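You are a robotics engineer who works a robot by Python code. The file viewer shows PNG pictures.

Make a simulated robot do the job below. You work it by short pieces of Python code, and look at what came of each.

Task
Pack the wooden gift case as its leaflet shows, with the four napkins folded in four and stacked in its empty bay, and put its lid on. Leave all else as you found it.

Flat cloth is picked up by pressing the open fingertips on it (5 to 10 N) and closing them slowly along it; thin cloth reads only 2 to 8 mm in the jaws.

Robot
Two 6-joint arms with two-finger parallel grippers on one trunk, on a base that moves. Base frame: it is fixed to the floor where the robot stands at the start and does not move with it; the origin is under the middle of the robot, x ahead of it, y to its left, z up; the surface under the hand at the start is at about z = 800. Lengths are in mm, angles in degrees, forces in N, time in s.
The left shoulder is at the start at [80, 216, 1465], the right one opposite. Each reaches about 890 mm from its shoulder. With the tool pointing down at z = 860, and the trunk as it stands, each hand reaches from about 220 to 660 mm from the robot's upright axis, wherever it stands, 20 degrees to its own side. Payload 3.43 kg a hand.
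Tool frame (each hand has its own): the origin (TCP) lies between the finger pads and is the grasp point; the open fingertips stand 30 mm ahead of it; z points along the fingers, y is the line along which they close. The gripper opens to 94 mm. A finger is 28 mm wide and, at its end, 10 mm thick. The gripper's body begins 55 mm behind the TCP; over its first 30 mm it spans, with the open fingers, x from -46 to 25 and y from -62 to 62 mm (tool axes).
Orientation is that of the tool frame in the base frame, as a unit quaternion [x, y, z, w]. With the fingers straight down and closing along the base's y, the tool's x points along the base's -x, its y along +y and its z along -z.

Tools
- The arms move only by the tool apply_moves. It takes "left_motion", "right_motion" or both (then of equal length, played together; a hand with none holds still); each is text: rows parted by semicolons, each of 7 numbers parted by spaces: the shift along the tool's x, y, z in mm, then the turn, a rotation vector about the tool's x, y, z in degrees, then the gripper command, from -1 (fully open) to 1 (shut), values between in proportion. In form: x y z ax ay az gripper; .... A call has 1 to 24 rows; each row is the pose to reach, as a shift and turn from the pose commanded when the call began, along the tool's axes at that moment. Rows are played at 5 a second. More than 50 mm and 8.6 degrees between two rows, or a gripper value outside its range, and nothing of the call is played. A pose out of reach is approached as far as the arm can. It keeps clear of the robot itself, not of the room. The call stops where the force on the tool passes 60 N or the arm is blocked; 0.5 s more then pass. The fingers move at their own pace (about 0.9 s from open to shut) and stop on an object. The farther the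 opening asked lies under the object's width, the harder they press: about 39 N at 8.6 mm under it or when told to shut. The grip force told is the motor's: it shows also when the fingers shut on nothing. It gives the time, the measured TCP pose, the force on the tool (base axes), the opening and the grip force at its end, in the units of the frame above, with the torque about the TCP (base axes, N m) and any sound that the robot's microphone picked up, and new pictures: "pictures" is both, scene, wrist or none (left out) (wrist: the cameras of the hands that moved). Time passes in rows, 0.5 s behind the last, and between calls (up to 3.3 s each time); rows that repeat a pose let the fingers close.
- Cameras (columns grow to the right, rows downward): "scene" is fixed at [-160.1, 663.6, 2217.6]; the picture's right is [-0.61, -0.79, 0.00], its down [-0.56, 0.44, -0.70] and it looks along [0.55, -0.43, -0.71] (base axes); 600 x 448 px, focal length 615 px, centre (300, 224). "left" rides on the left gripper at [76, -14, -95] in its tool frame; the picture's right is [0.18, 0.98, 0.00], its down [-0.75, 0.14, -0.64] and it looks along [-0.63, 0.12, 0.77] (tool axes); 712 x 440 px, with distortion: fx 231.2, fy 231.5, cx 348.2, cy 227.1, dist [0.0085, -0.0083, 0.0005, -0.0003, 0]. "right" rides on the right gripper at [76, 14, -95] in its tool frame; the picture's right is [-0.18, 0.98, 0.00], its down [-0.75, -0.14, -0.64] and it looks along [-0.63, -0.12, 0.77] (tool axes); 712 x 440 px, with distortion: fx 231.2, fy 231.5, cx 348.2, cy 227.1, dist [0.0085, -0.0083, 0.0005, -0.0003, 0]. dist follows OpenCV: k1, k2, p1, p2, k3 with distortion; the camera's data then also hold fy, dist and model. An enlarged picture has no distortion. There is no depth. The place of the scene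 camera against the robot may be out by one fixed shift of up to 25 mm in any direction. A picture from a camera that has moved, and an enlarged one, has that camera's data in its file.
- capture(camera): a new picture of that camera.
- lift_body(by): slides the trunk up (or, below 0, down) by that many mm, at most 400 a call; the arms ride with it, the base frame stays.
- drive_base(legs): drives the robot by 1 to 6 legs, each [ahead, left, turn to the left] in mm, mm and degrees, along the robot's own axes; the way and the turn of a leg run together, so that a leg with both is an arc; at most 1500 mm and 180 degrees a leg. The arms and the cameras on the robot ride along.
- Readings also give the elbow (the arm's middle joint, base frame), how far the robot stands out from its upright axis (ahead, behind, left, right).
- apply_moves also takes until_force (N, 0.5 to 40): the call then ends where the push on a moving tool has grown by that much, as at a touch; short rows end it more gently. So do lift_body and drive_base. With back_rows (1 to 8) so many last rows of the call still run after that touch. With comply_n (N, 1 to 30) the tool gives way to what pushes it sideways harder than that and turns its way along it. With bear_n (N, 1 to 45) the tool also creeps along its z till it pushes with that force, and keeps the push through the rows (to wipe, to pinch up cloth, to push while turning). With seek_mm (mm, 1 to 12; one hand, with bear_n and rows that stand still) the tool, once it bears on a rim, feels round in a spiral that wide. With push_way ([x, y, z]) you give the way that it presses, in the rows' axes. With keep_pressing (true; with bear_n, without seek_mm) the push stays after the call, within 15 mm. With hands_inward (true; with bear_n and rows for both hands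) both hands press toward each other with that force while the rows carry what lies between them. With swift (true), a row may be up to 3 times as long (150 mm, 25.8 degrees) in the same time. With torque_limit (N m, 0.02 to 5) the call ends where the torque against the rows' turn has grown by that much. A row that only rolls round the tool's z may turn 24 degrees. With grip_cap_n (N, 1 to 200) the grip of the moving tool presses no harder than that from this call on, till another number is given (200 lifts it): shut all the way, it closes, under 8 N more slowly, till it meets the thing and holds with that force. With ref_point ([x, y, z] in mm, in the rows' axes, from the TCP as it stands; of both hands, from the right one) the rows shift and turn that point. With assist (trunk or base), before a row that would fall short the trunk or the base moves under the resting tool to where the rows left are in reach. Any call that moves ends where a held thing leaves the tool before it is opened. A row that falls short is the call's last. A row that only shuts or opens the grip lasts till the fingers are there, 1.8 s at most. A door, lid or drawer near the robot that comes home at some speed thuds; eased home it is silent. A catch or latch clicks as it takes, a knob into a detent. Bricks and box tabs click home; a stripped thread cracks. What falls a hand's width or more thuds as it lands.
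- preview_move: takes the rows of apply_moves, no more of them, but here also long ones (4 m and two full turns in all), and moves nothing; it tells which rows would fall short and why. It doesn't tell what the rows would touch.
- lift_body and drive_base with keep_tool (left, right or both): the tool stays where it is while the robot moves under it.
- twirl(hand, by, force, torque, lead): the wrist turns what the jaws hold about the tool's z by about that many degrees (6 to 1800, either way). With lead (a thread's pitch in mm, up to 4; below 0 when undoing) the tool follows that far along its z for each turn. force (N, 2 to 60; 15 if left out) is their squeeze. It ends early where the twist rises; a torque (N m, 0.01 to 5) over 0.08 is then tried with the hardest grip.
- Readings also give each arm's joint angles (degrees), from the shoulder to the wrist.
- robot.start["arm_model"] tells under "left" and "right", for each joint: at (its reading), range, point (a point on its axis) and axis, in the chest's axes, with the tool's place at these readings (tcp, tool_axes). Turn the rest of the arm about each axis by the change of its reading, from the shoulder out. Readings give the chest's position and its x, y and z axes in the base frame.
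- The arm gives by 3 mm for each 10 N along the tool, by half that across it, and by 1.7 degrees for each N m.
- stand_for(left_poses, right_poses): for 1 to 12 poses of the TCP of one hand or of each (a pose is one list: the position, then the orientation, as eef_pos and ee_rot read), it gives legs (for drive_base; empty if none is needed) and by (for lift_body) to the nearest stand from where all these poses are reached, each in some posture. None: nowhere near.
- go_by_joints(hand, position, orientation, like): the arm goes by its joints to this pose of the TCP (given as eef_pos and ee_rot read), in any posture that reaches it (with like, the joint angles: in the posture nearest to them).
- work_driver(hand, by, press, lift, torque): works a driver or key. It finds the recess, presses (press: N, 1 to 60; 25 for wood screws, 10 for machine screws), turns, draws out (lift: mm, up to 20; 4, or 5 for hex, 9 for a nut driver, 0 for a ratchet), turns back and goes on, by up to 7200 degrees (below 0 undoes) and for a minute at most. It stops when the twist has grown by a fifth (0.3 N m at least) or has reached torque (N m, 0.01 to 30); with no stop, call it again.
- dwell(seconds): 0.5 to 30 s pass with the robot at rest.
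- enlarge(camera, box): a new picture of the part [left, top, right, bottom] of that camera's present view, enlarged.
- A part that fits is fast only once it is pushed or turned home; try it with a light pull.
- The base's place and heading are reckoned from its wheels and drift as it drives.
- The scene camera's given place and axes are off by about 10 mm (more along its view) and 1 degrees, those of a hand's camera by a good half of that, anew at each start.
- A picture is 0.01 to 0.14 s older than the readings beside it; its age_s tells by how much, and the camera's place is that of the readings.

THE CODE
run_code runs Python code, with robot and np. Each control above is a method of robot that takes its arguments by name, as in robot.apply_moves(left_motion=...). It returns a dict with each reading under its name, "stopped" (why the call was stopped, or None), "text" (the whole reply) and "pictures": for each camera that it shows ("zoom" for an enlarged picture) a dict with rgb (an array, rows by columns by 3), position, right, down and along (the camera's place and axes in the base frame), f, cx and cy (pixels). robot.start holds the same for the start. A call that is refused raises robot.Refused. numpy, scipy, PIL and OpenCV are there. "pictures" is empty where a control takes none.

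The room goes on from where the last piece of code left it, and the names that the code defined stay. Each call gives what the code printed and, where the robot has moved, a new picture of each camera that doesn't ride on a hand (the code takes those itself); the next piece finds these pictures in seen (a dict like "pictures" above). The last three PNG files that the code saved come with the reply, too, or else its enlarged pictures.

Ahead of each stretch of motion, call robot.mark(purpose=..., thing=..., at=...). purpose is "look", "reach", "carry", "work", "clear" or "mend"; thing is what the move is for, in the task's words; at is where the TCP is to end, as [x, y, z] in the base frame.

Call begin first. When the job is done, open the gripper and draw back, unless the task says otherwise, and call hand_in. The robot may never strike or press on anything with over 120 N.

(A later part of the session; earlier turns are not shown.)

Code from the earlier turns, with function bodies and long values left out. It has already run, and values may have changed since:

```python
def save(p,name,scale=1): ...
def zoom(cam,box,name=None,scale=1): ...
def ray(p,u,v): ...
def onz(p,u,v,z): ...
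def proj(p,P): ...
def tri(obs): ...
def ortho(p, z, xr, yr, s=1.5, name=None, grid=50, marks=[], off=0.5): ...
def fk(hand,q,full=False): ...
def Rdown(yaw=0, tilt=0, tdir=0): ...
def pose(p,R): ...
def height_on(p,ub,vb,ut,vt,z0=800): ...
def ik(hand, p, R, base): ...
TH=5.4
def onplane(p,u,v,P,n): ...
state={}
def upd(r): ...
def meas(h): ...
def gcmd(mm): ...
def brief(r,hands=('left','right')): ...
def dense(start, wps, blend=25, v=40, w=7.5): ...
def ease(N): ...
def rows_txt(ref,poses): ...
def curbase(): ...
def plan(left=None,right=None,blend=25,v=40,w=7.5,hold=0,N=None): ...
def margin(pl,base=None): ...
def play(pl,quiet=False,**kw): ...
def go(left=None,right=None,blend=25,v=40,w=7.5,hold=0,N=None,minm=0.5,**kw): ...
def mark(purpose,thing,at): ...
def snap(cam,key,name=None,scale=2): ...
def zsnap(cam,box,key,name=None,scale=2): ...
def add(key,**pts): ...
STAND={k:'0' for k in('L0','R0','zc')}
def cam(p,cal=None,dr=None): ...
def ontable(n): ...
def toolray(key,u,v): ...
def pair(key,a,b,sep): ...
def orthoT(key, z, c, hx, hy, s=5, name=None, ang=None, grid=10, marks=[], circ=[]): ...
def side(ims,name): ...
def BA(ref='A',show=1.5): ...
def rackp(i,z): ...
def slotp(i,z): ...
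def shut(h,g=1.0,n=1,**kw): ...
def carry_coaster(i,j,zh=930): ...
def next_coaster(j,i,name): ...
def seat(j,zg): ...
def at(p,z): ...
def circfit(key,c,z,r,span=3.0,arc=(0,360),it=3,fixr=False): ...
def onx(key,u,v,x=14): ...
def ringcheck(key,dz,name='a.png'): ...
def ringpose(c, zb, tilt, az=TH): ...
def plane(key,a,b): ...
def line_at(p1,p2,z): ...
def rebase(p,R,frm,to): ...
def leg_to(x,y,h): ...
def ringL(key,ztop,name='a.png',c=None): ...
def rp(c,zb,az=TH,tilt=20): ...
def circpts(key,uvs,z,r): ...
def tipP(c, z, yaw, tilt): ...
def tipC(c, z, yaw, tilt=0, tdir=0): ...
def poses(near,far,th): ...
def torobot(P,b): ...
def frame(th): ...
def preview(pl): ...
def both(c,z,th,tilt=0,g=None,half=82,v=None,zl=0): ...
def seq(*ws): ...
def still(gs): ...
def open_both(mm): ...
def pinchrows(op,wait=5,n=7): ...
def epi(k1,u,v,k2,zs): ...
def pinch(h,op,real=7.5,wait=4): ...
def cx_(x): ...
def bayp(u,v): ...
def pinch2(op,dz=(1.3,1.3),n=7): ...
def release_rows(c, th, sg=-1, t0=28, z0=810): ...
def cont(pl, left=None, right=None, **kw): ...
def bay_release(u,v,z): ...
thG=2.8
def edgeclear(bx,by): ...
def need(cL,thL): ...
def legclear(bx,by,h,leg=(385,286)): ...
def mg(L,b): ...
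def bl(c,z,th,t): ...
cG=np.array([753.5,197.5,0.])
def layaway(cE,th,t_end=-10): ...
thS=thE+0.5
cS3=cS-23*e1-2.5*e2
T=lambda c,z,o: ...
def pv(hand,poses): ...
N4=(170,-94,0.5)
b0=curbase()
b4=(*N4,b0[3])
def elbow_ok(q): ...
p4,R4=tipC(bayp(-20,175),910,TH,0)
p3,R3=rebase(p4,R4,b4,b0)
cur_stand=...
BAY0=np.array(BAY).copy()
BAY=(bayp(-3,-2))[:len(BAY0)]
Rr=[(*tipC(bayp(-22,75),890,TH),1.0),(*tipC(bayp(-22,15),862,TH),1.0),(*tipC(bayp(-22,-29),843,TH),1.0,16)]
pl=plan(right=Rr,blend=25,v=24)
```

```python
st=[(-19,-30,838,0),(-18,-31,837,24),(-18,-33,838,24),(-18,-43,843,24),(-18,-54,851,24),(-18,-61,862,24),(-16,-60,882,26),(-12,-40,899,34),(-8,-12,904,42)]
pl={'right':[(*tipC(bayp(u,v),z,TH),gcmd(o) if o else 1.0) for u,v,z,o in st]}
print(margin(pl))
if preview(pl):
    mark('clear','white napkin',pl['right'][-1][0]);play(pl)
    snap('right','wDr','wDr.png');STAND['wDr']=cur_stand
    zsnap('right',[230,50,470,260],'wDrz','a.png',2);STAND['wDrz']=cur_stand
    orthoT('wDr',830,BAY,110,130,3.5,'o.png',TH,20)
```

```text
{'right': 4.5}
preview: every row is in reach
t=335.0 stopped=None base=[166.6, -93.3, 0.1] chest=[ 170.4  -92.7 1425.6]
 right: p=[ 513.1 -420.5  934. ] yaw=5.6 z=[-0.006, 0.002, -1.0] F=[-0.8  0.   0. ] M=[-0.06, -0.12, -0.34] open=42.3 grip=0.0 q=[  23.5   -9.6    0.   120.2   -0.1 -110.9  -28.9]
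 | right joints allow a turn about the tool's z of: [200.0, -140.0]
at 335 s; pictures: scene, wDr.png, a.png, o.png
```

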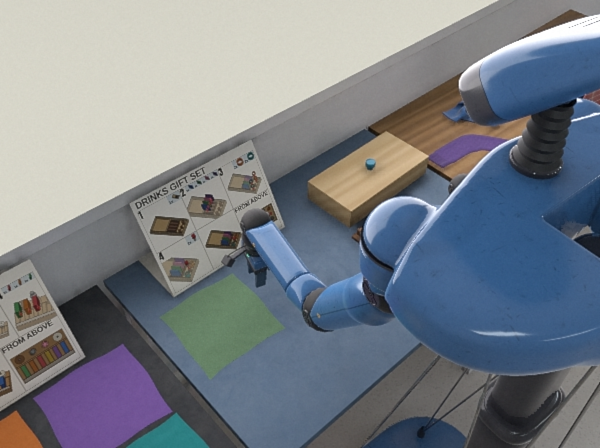

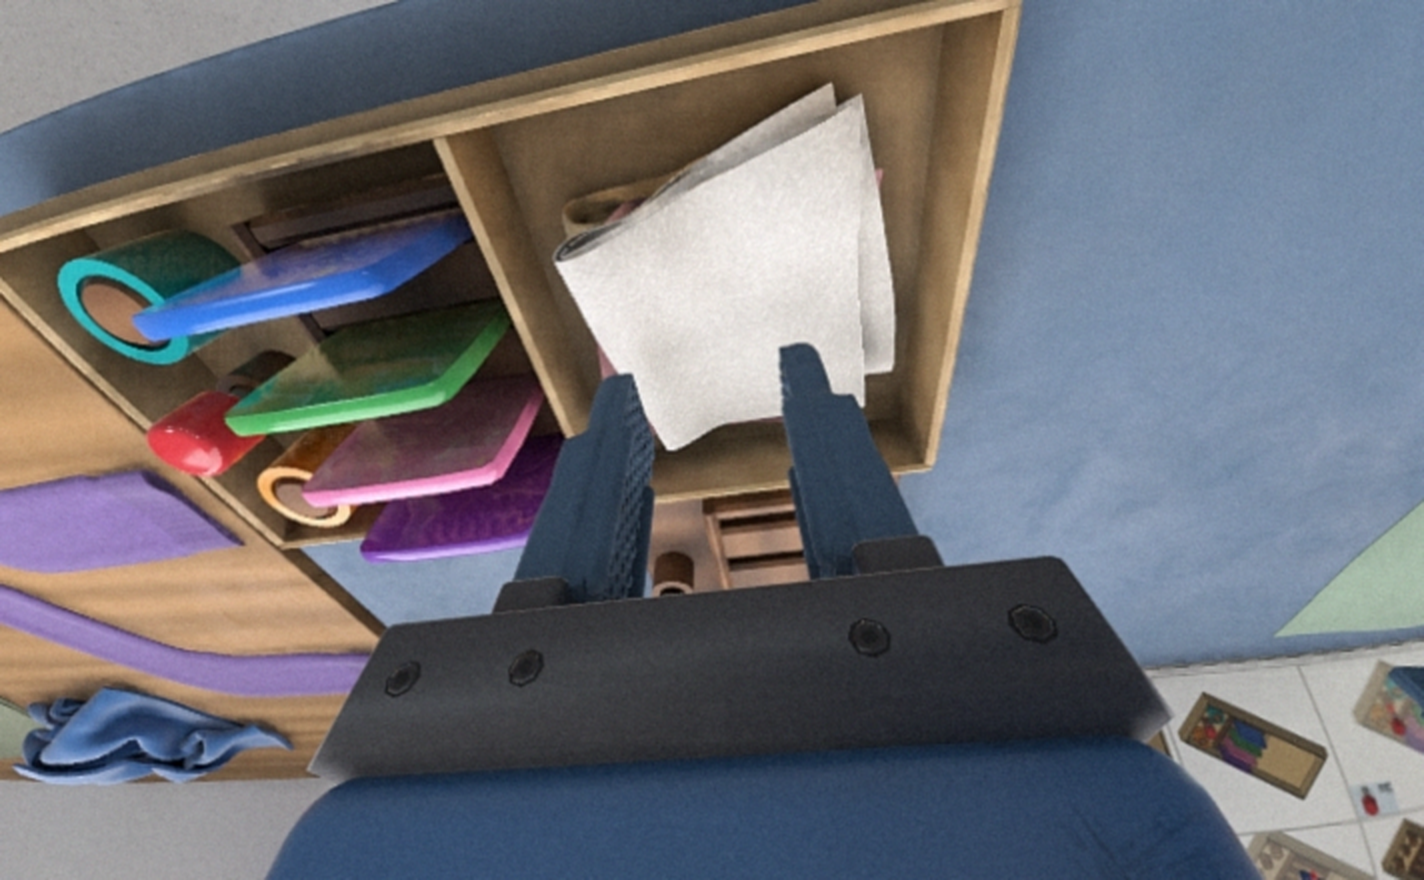

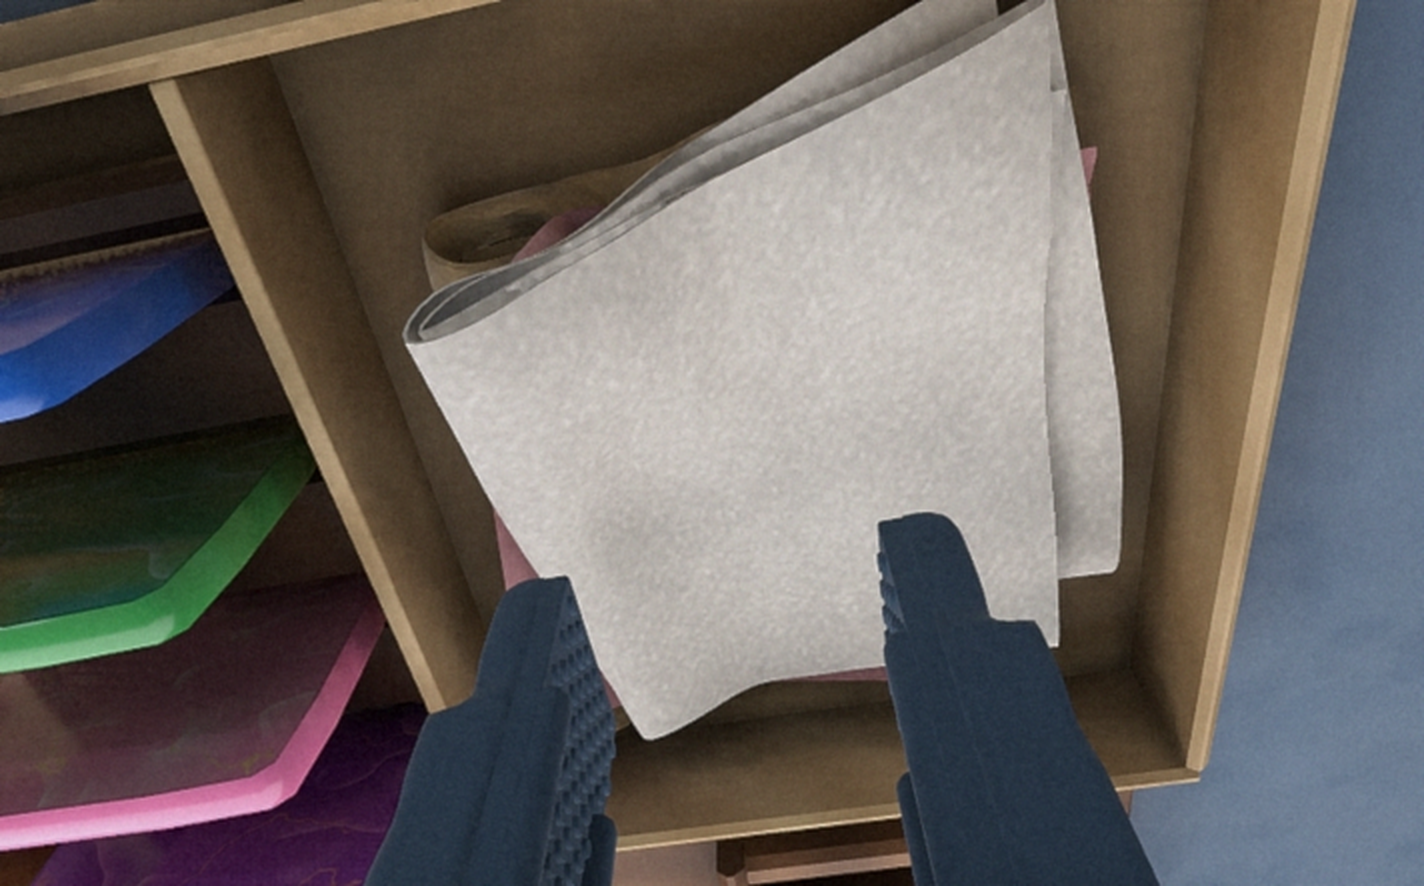

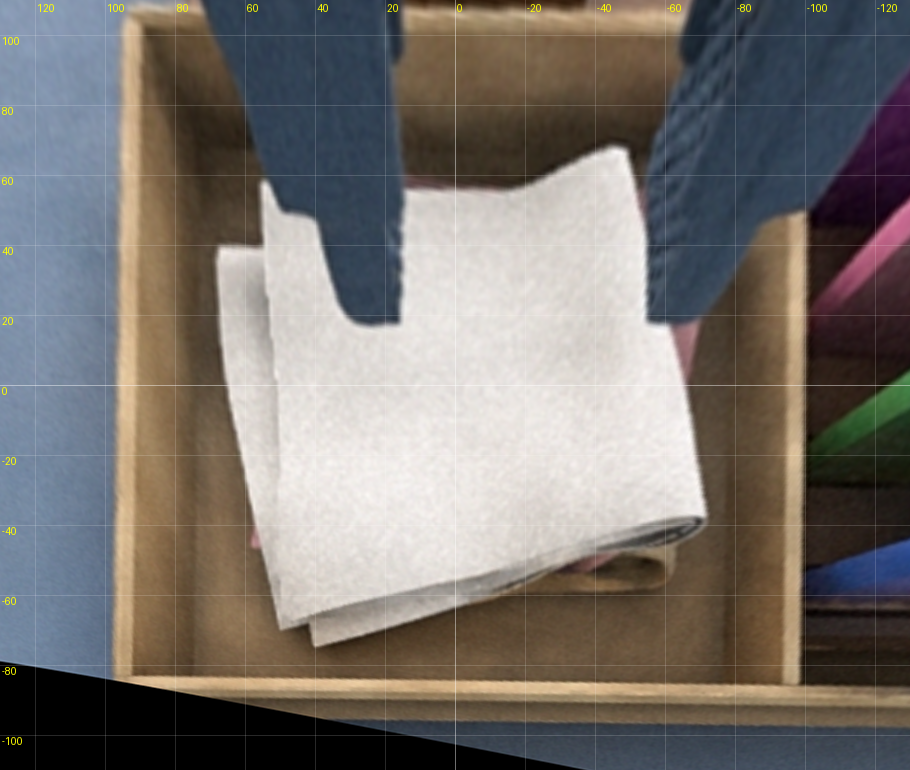

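```python
GL=bl(cG,800,thG,0)+bl(cG-[20,0,0],926,thG,8)
b=curbase()
for cz in range(1220,1430,30): print(cz,[round(ik(h,p,R,(b[0],b[1],b[2],cz))[1],1) for h,p,R in GL])
res=[]
for bx in range(160,201,5):
  for by in range(-95,1,5):
    for hd in range(0,31,1):
        lc=legclear(bx,by,hd);ec=edgeclear(bx,by)
        if lc<25 or ec<174: continue
        res.append((round(mg(GL,(bx,by,hd,b[3])),1),bx,by,hd,round(lc),round(ec)))
res.sort(reverse=True);print([[float(y) for y in x] for x in res[:8]])
```

```text
1220 [np.float64(-0.7), np.float64(-0.7), np.float64(-16.3), np.float64(4.2)]
1250 [np.float64(3.9), np.float64(-3.6), np.float64(-12.1), np.float64(7.7)]
1280 [np.float64(8.7), np.float64(-6.9), np.float64(-7.8), np.float64(11.5)]
1310 [np.float64(13.7), np.float64(-10.5), np.float64(-3.3), np.float64(15.2)]
1340 [np.float64(18.9), np.float64(-14.6), np.float64(1.3), np.float64(12.6)]
1370 [np.float64(20.8), np.float64(-18.9), np.float64(6.1), np.float64(9.6)]
1400 [np.float64(15.3), np.float64(-23.6), np.float64(10.9), np.float64(6.2)]
[[5.1, 190.0, -20.0, 15.0, 26.0, 174.0], [4.6, 190.0, -25.0, 15.0, 29.0, 175.0], [4.0, 190.0, -20.0, 16.0, 27.0, 174.0], [3.9, 185.0, -15.0, 15.0, 26.0, 179.0], [3.8, 190.0, -25.0, 16.0, 31.0, 175.0], [3.8, 190.0, -30.0, 15.0, 33.0, 175.0], [3.7, 190.0, -30.0, 16.0, 34.0, 175.0], [3.7, 185.0, -20.0, 15.0, 29.0, 179.0]]
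at 335 s; pictures: none, as the robot has not moved
```

```python
mark('reach','green napkin',both(cG,838,thG)['right'][0])
r=upd(robot.drive_base(legs=[leg_to(187,-24,15)]));brief(r,['left','right']);cur_stand='N5'
W=seq(both(cG,838,thG,0,gcmd(42)))
W['right'].insert(0,both(cG-[20,10,0],868,thG,3,gcmd(42))['right'])
pl=plan(**W,blend=30,v=42,w=8);print(len(pl['right']),margin(pl),[round(ik(h,p,R,curbase())[1],1) for h,p,R in GL])
if preview(pl):
    play(pl)
    for c,k in(('left','g1l'),('right','g1r')):
        snap(c,k);STAND[k]=cur_stand
    side([orthoT('g1l',801,cG,150,150,2.4,None,thG,25),orthoT('g1r',801,cG,150,150,2.4,None,thG,25)],'o.png')
```

```text
t=336.9 stopped=None base=[184.1, -21.8, 15.5] chest=[ 185.9  -23.1 1425.6]
 left: p=[728.3 285.3 902.5] yaw=-86.4 z=[0.069, 0.004, -0.998] F=[-3.2  4.2  5.9] M=[-0.85, -0.91, -0.15] open=41.9 grip=0.1 q=[ -6.7  26.5   0.   68.2   0.3 -90.8 -95.2]
 right: p=[ 602.9 -250.1  934.4] yaw=20.8 z=[-0.006, -0.001, -1.0] F=[-0.1  0.  -0.7] M=[-0.06, 0.14, -0.2] open=42.3 grip=0.0 q=[  23.5   -9.6    0.   120.2    0.  -111.   -28.9]
11 {'left': 10.4, 'right': 4.6} [np.float64(3.3), np.float64(4.6), np.float64(17.5), np.float64(16.5)]
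preview: every row is in reach
t=339.5 stopped=None base=[184.1, -22.2, 15.5] chest=[ 186.9  -23.9 1425.6]
 left: p=[749.7 278.8 867.3] yaw=-87.6 z=[0.003, 0.0, -1.0] F=[-3.1  4.2  7.2] M=[-1.01, -0.88, -0.01] open=41.9 grip=0.1 q=[ -7.7  34.8   0.   47.9   0.1 -82.7 -95.3]
 right: p=[758.5 115.4 867.9] yaw=92.9 z=[-0.003, -0.0, -1.0] F=[ 0.6  0.  -2.1] M=[0.08, 0.25, -0.03] open=42.3 grip=0.1 q=[-21.2  34.4   0.   48.9   0.1 -83.4 -56.2]
 | left joints allow a turn about the tool's z of: [70.0, -260.0] | right joints allow a turn about the tool's z of: [220.0, -110.0]
at 339 s; pictures: scene, o.png
```

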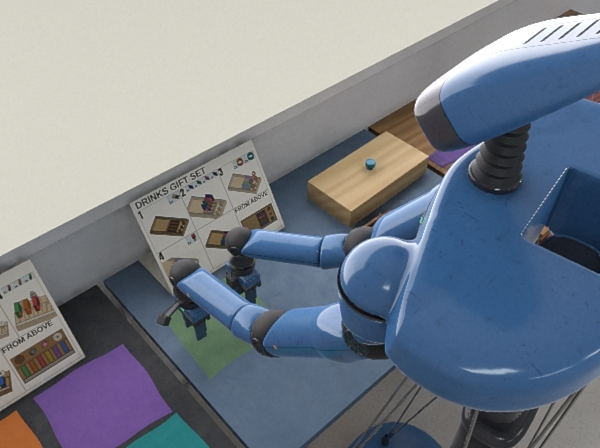

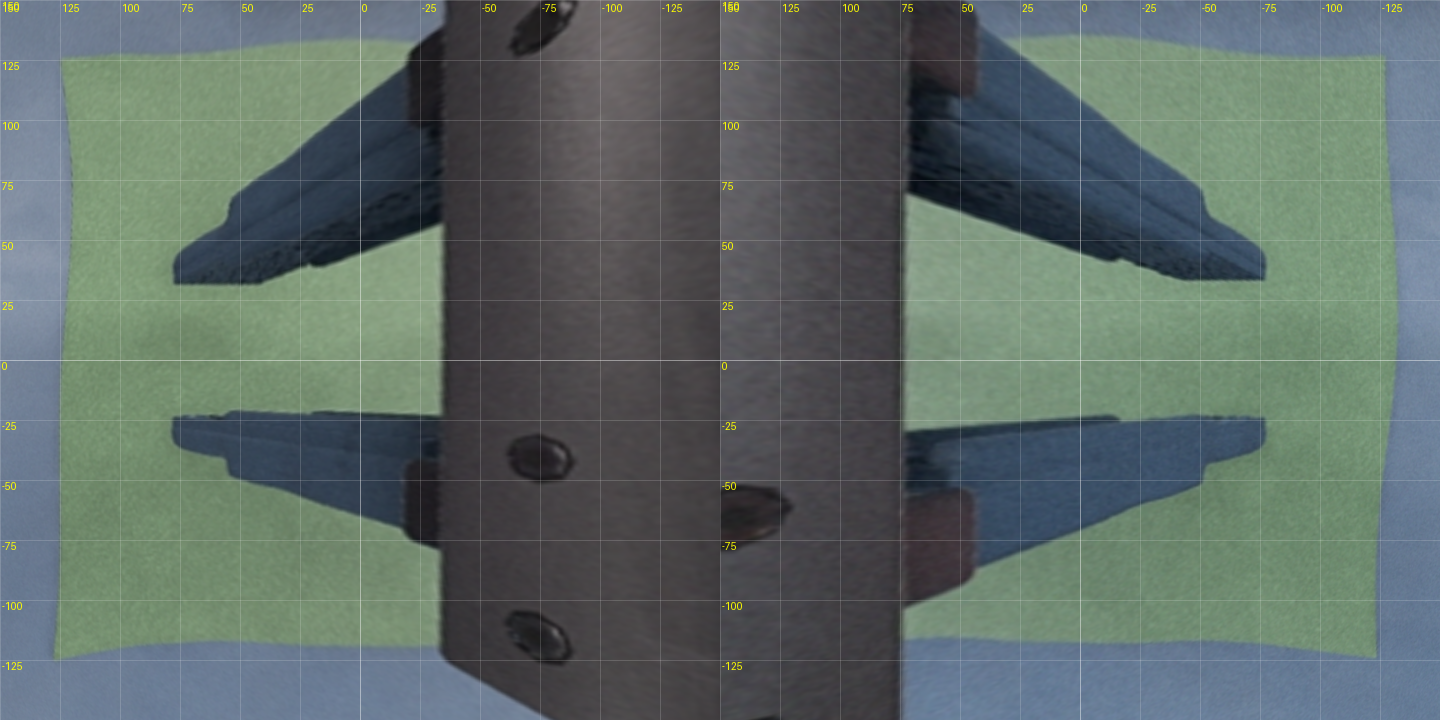

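```python
e1,e2=frame(thG);cG=cG+1.5*e1
f0={h:state[h+'_force'][2] for h in('left','right')}
W=seq(both(cG,808,thG,0,gcmd(42)),both(cG,798.4,thG,0,gcmd(42),v=5))
pl=plan(**W,blend=2,v=20,hold=1);print(margin(pl))
if preview(pl):
    mark('work','green napkin',W['right'][-1][0]);play(pl)
    df={h:state[h+'_force'][2]-f0[h] for h in f0};print(df)
    dz=[float(np.clip((6.5-df[h])*0.35,0.3,1.8)) for h in('left','right')]
    pinch2(42,dz)
    for c,k in(('left','g2l'),('right','g2r')):
        snap(c,k);STAND[k]=cur_stand
    side([orthoT('g2l',801,cG,150,150,2.4,None,thG,25),orthoT('g2r',801,cG,150,150,2.4,None,thG,25)],'o.png')
```

```text
{'left': 2.9, 'right': 4.0}
preview: every row is in reach
t=341.0 stopped=None base=[184.1, -22.2, 15.5] chest=[ 185.2  -24.3 1425.7]
 left: p=[751.5 279.1 831. ] yaw=-87.0 z=[-0.003, 0.006, -1.0] F=[-3.9  4.6 11. ] M=[-1.1, -0.87, 0.13] open=41.9 grip=0.1 q=[ -7.8  40.4   0.   30.6  -0.3 -71.1 -94.5]
 right: p=[758.7 115.5 831.1] yaw=92.8 z=[0.003, 0.003, -1.0] F=[0.9 0.5 2.7] M=[-0.03, 0.37, 0.11] open=42.3 grip=0.0 q=[-21.2  38.1   0.   35.1   0.1 -72.9 -56.2]
 | left joints allow a turn about the tool's z of: [70.0, -260.0] | right joints allow a turn about the tool's z of: [220.0, -110.0]
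{'left': 3.8, 'right': 4.800000000000001}
t=349.4 stopped=None base=[184.1, -22.2, 15.5] chest=[ 184.2  -24.7 1425.6]
 left: p=[751.5 279.  831. ] yaw=-87.0 z=[-0.0, 0.003, -1.0] F=[-3.4  4.1 12. ] M=[-1.02, -0.54, 0.14] open=1.8 grip=26.7 q=[ -7.7  40.8   0.   29.8  -0.1 -70.7 -94.7]
 right: p=[758.5 115.9 831.3] yaw=92.8 z=[0.007, 0.002, -1.0] F=[-0.2  0.4  5.9] M=[-0.01, 0.15, 0.02] open=1.8 grip=20.9 q=[-21.3  38.3   0.   34.6  -0.1 -72.6 -56. ]
 | left joints allow a turn about the tool's z of: [70.0, -260.0] | right joints allow a turn about the tool's z of: [220.0, -110.0]
at 349 s; pictures: scene, o.png
```

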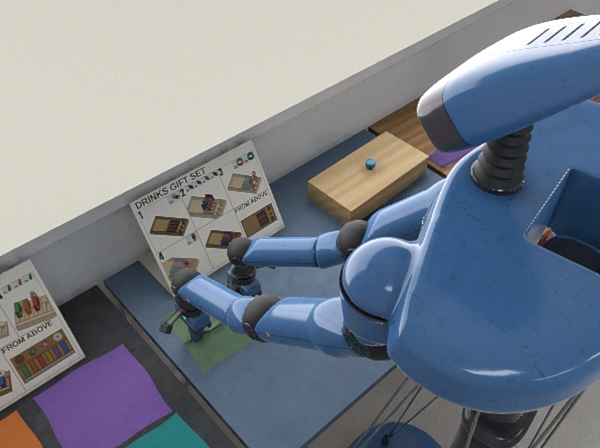

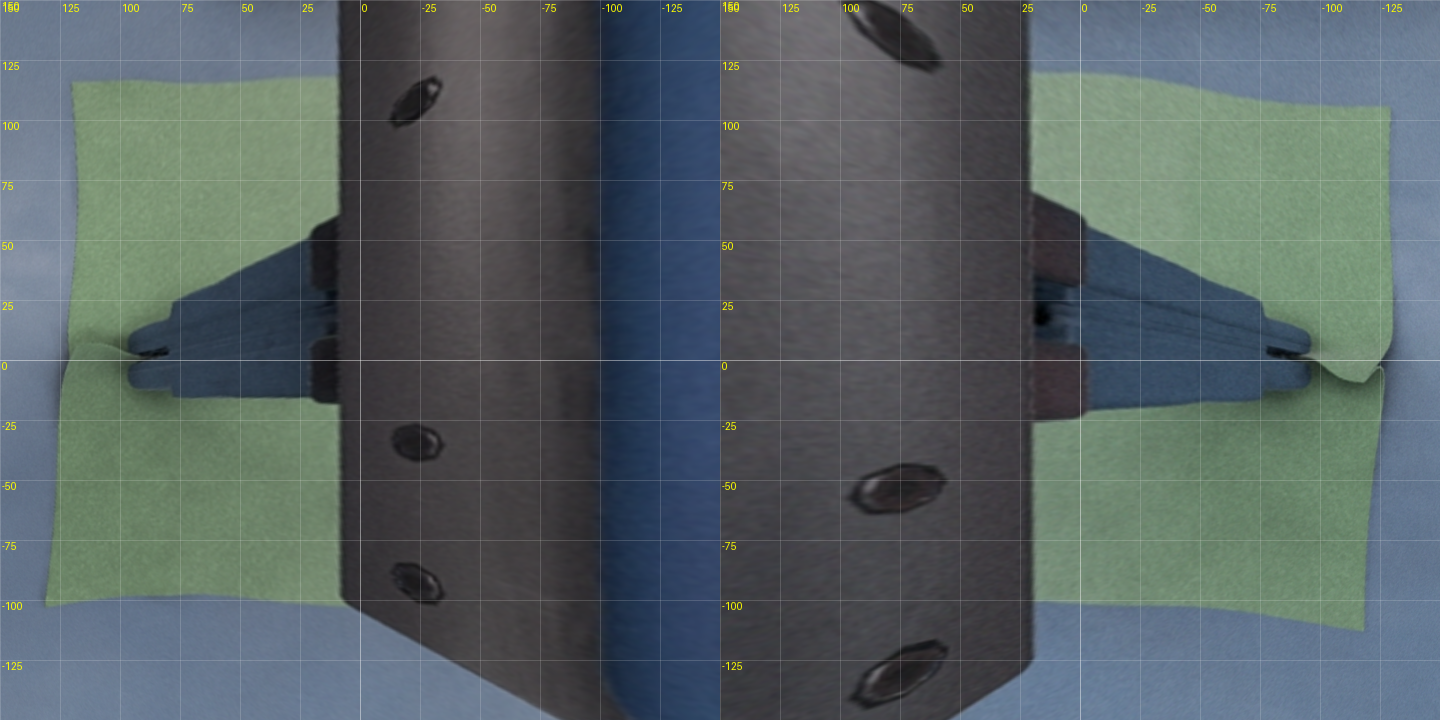

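```python
cE=np.array([672,-40,0.]);thE=7
W=seq(both(cG-[3,0,0],872,thG,1,1),both(cG-[15,8,0],930,thG,4,1),*layaway(cE,thE))
W={h:w for h,w in W.items()}
# round the turn from the carry into the lay-down
mid=both(np.array([520,0,0.]),930,thE,11,1)
for h in W: W[h].insert(2,mid[h])
pl=plan(**W,blend=24,v=34);print(len(pl['right']),margin(pl))
if preview(pl):
    mark('work','green napkin',W['right'][-1][0]);play(pl)
    for c,k in(('left','g3l'),('right','g3r')):
        snap(c,k,k+'.png');STAND[k]=cur_stand
    e1,e2=frame(thE);c_=cE-45*e1
    side([orthoT('g3l',802,c_,100,150,2.4,None,thE,25),orthoT('g3r',802,c_,100,150,2.4,None,thE,25)],'o.png')
```

```text
24 {'left': 6.2, 'right': 7.1}
preview: every row is in reach
t=354.7 stopped=None base=[184.2, -22.2, 15.5] chest=[ 186.4  -24.2 1425.6]
 left: p=[667.   42.4 839.4] yaw=-83.0 z=[-0.175, -0.029, -0.984] F=[-2.8  3.5  6. ] M=[-1.01, -0.79, 0.08] open=1.8 grip=27.1 q=[-33.   30.1   0.   50.3   4.5 -89.5 -65.8]
 right: p=[ 687.  -121.4  839.2] yaw=96.9 z=[-0.181, -0.024, -0.983] F=[-1.2  0.1 -1.3] M=[-0.05, -0.02, 0.07] open=1.8 grip=20.1 q=[   2.3    9.5    0.    81.2    1.  -101.1  -83.7]
 | left joints allow a turn about the tool's z of: [100.0, -230.0] | right joints allow a turn about the tool's z of: [250.0, -80.0]
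at 355 s; pictures: scene, g3l.png, g3r.png, o.png
```

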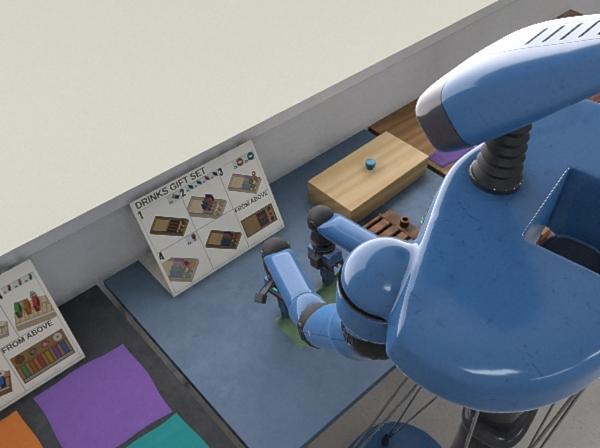

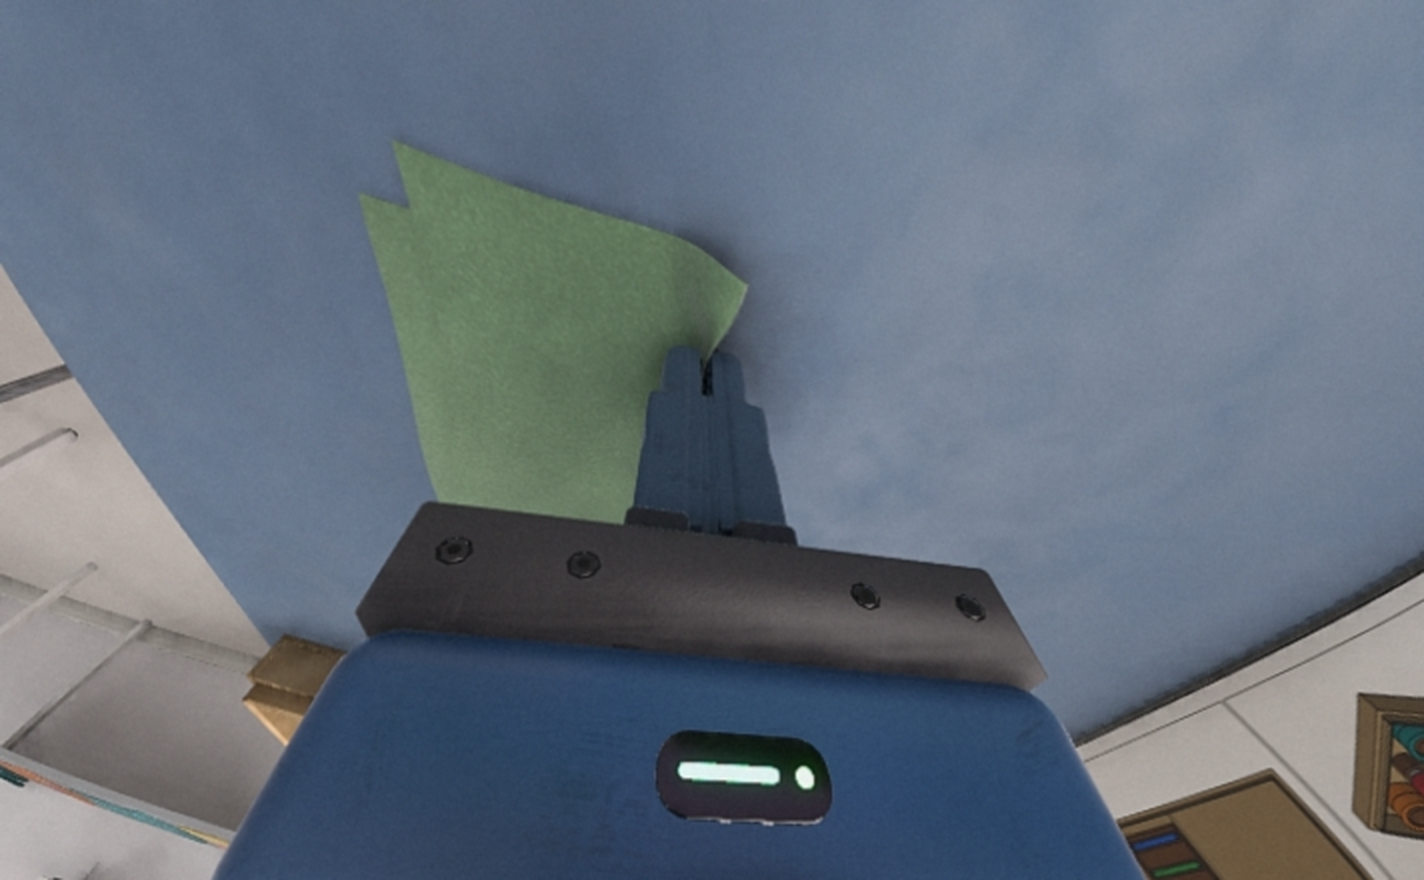

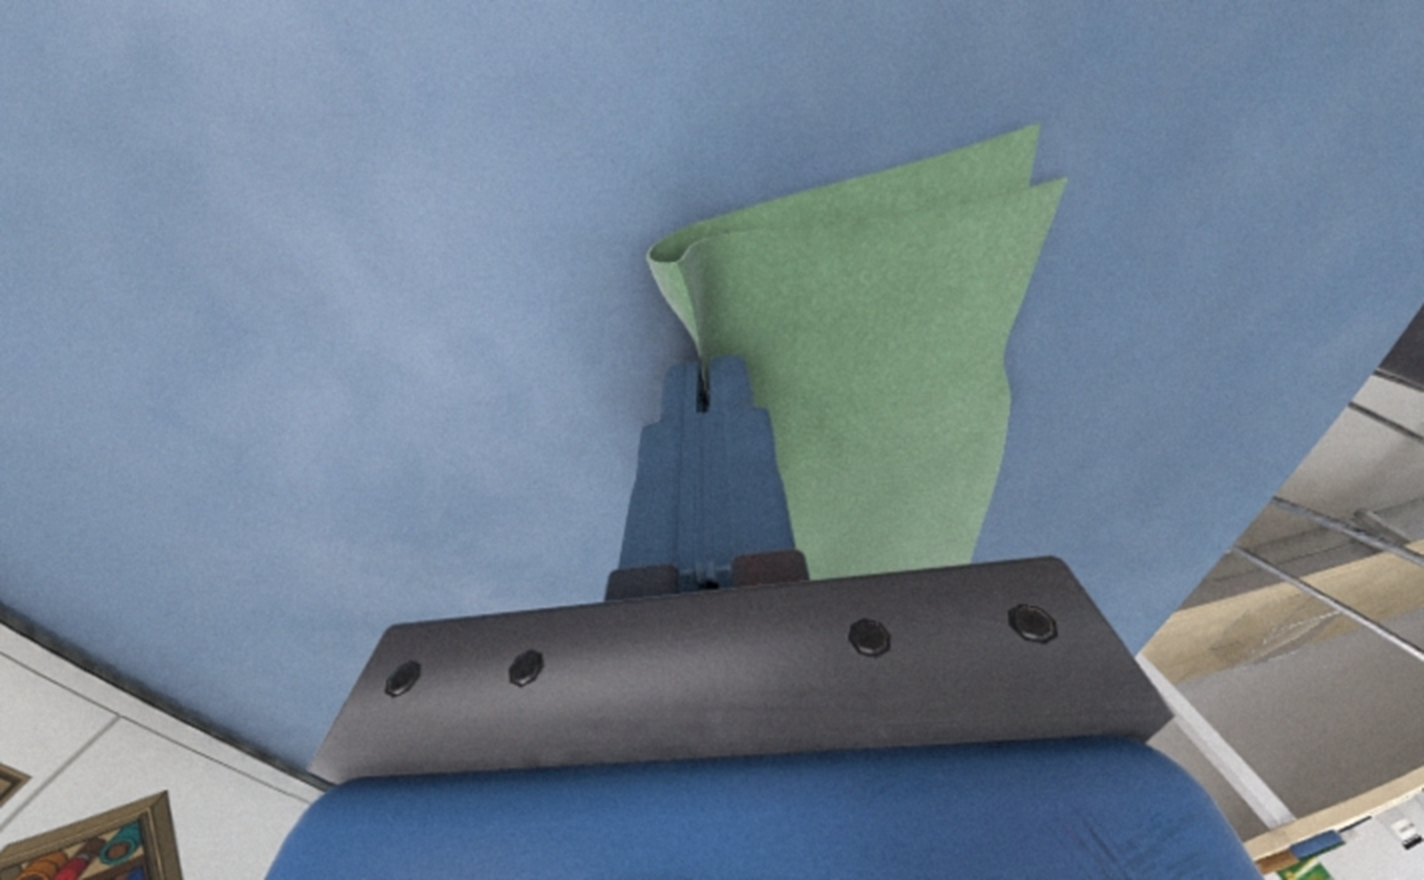

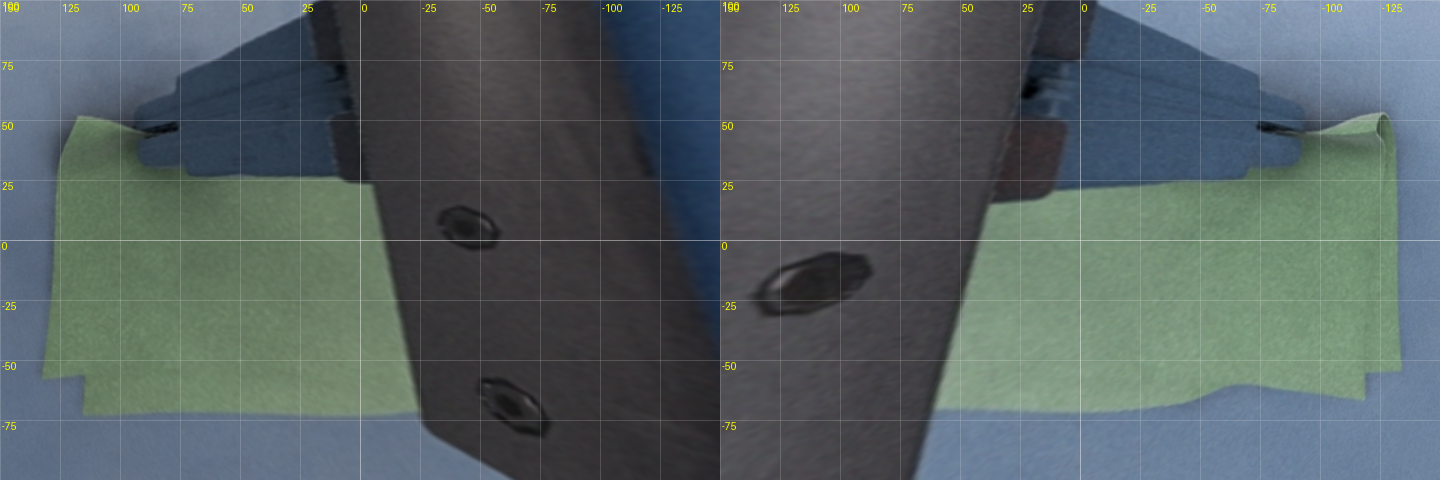

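```python
cS=cE-56*e1;thS=thE
pl=release_rows(cE,thE,sg=1,t0=-10,z0=809)
L=[(*tipC(cE+20*e1+120*e2,875,thE-90,0),gcmd(30)),(*tipC([580,250,0],925,-60,15,15),gcmd(42))]
Rr=[(*tipC(cE+18*e1-70*e2,872,thE+70,0),gcmd(40)),(*tipC(cS+8*e1-8*e2,856,thS+8,0),gcmd(56)),(*tipC(cS,836,thS),gcmd(56))]
pl=cont(pl,L,Rr);print(len(pl['right']),margin(pl))
if preview(pl):
    mark('reach','green napkin',Rr[-1][0])
    play(pl)
    snap('right','g4r','g4r.png');STAND['g4r']=cur_stand
    orthoT('g4r',802,cS,100,150,3,'o.png',thS,25)
```

```text
18 {'left': 9.7, 'right': 11.5}
preview: every row is in reach
t=359.1 stopped=None base=[184.1, -22.2, 15.5] chest=[ 186.4  -24.1 1425.6]
 left: p=[572.3 247.4 955.9] yaw=-59.4 z=[0.249, 0.074, -0.966] F=[-3.3  4.3  4.9] M=[-0.93, -0.69, -0.47] open=41.9 grip=0.0 q=[-10.4  -4.2   0.  117.7  -2.9 -98.7 -65.8]
 right: p=[615.7 -46.5 866.1] yaw=6.9 z=[0.006, 0.004, -1.0] F=[-0.3  1.1  0.6] M=[-0.12, 0.21, -0.22] open=55.9 grip=0.1 q=[-13.7  -3.2   0.  101.6   0.  -97.9  22.2]
 | left joints allow a turn about the tool's z of: [100.0, -230.0] | right joints allow a turn about the tool's z of: [150.0, -190.0]
at 359 s; pictures: scene, g4r.png, o.png
```

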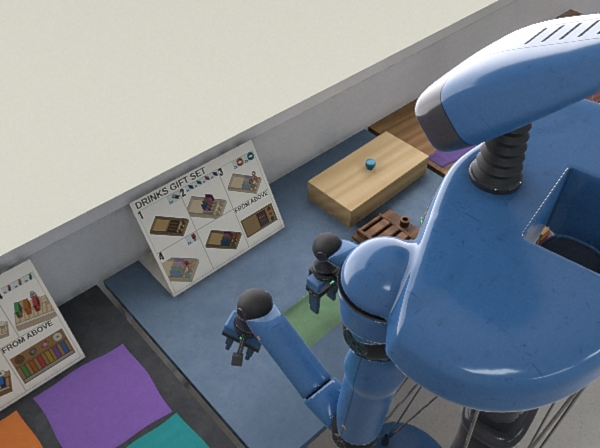

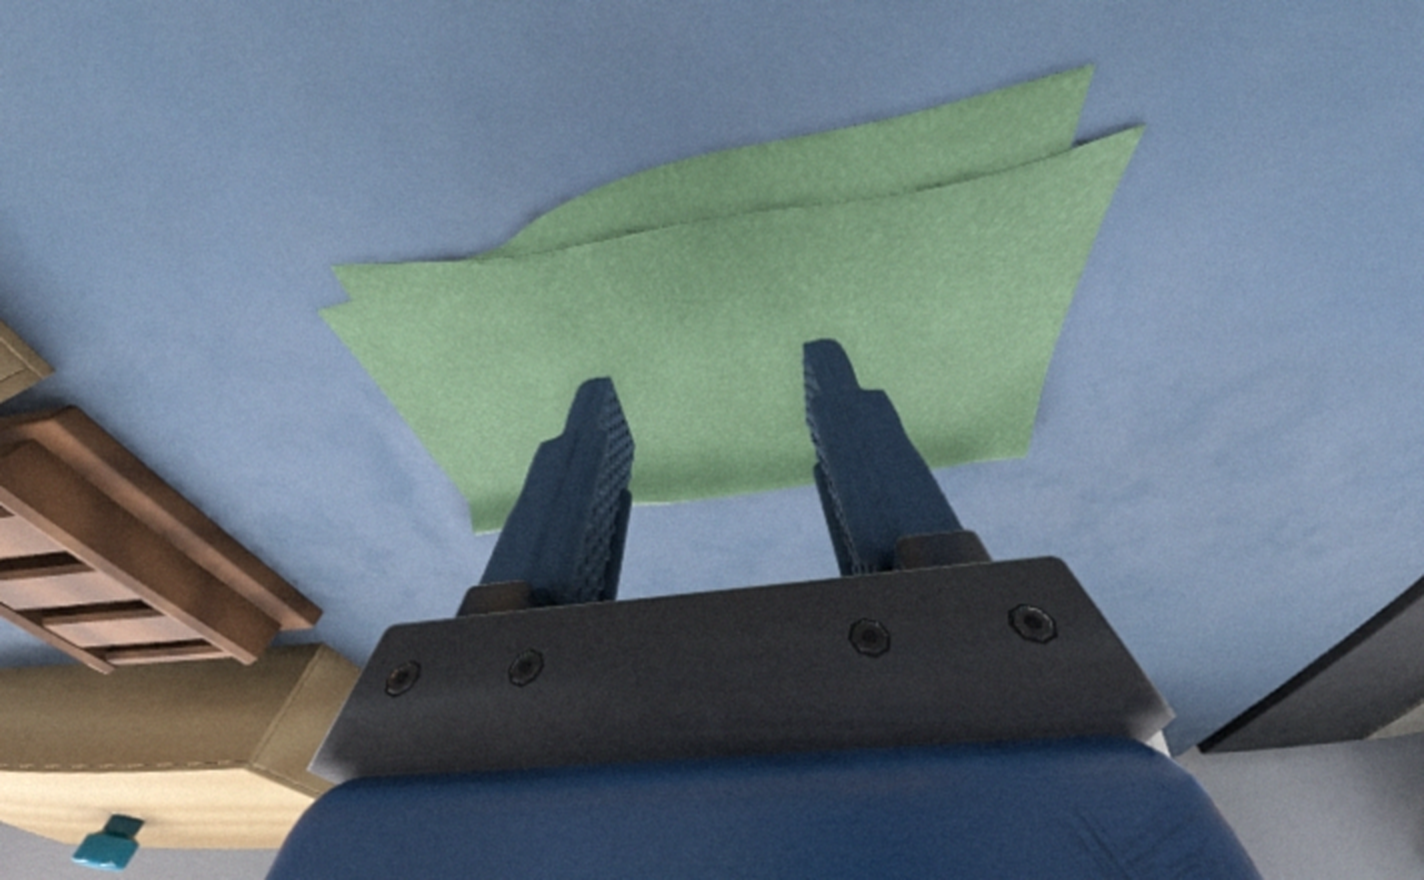

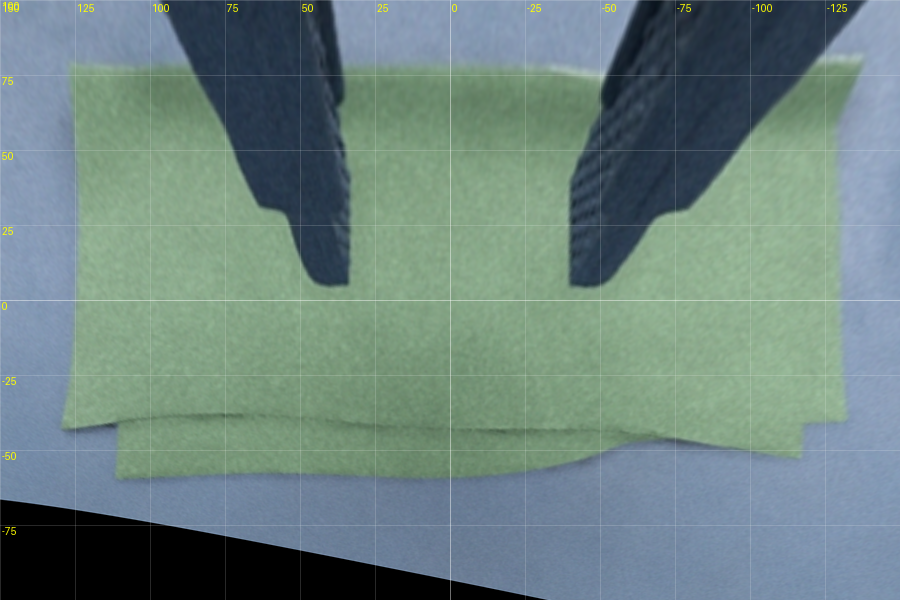

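```python
cS=cS+1*e1-2*e2
mark('work','green napkin',at(cS,831))
go(right=[(*tipC(cS,803,thS),gcmd(56))],v=20,quiet=True)
r=pinch('right',56,8.5,3)
snap('right','g5r','g5r.png');STAND['g5r']=cur_stand
zsnap('right',[280,60,440,240],'g5rz','a.png',2)
orthoT('g5r',802,cS,100,150,3,'o.png',thS,25)
```

```text
t=365.3 stopped=None base=[184.1, -22.2, 15.5] chest=[ 185.   -24.2 1425.6]
 right: p=[618.3 -47.4 831.5] yaw=7.0 z=[0.006, -0.002, -1.0] F=[0.7 0.5 8.1] M=[-0.2, 0.15, -0.19] open=8.7 grip=39.0 q=[-13.4  -2.6   0.   94.6  -0.2 -91.8  21.8]
 | right joints allow a turn about the tool's z of: [150.0, -190.0]
at 365 s; pictures: scene, g5r.png, a.png, o.png
```

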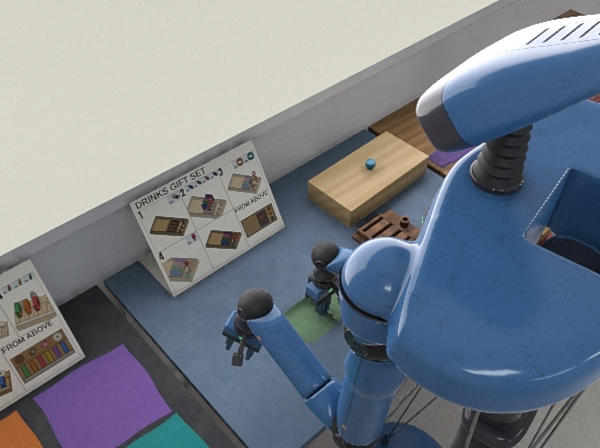

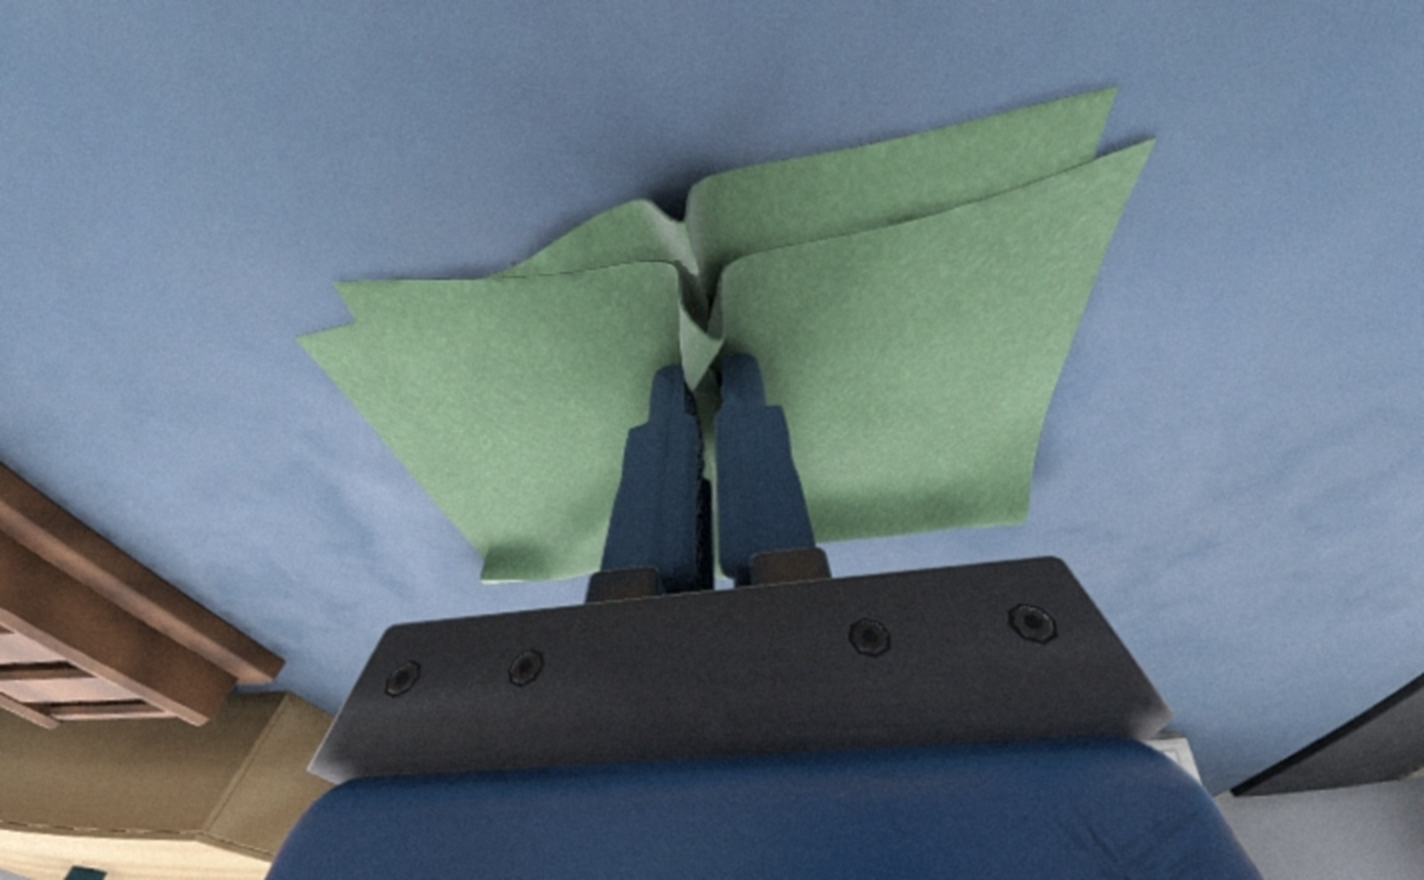

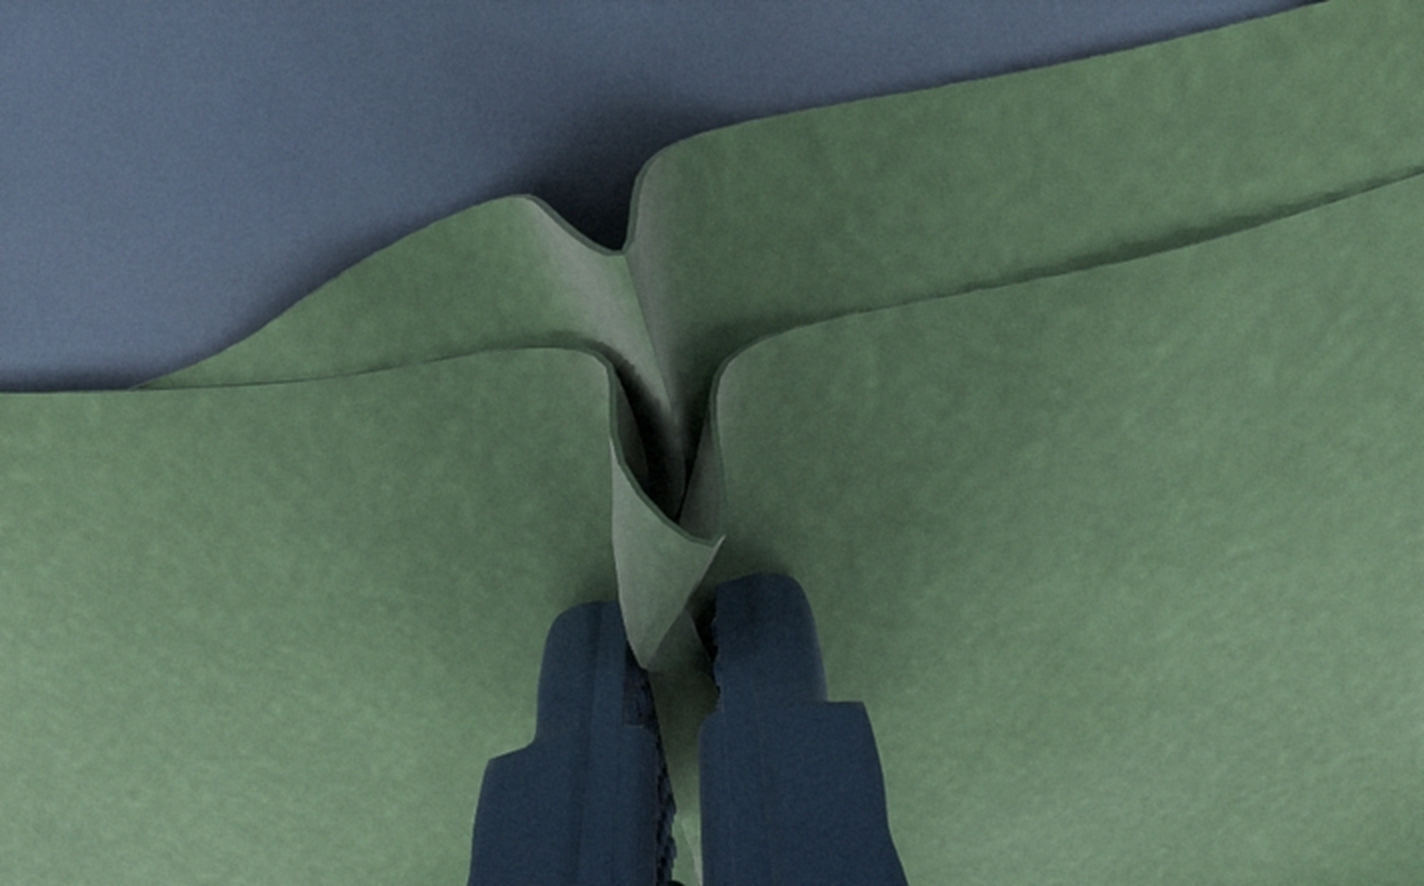

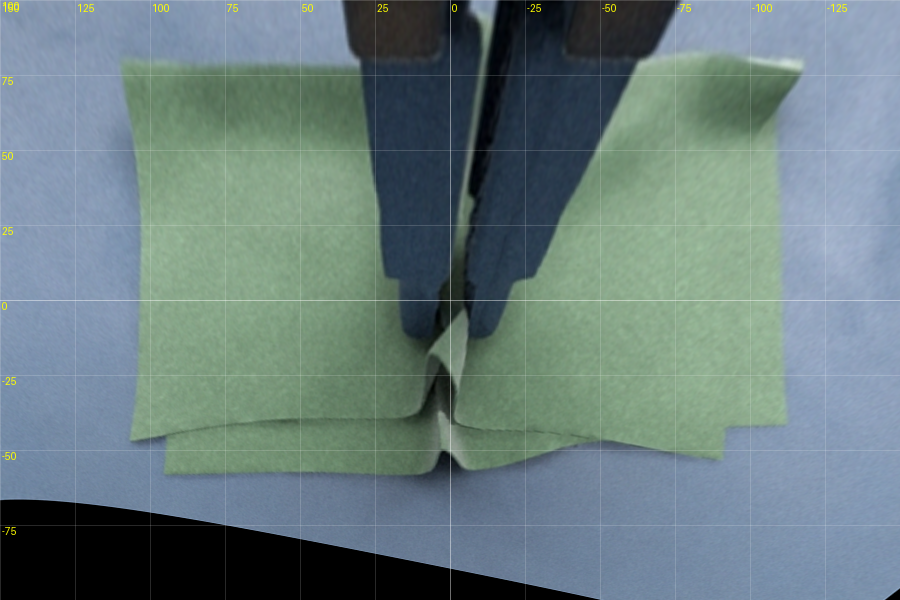

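```python
p_now=meas('right')[0];cS2=np.array([p_now[0],p_now[1],0])+4.5*e2
cS1=np.array([p_now[0],p_now[1],0])
mark('mend','green napkin',at(cS2,831))
T=lambda c,z,o:(*tipC(c,z,thS),gcmd(o) if o else 1.0)
pl={'right':[T(cS1,808,0),T(cS1,809,30),T(cS2,809,30),T(cS2,807,30),T(cS2,805.5,30)]}
play(pl,quiet=True)
r=pinch('right',30,8.5,2)
snap('right','g6r','g6r.png');STAND['g6r']=cur_stand
zsnap('right',[280,70,440,250],'g6rz','a.png',2)
orthoT('g6r',802,cS,100,150,3,'o.png',thS,25)
```

```text
t=369.6 stopped=None base=[184.1, -22.2, 15.5] chest=[ 185.1  -24.2 1425.6]
 right: p=[617.7 -43.7 831.5] yaw=7.0 z=[-0.002, 0.002, -1.0] F=[-0.1  1.7  9.9] M=[-0.14, 0.13, -0.19] open=2.5 grip=34.1 q=[-13.8  -2.2   0.   94.3   0.2 -92.1  22.3]
 | right joints allow a turn about the tool's z of: [150.0, -190.0]
at 370 s; pictures: scene, g6r.png, a.png, o.png
```

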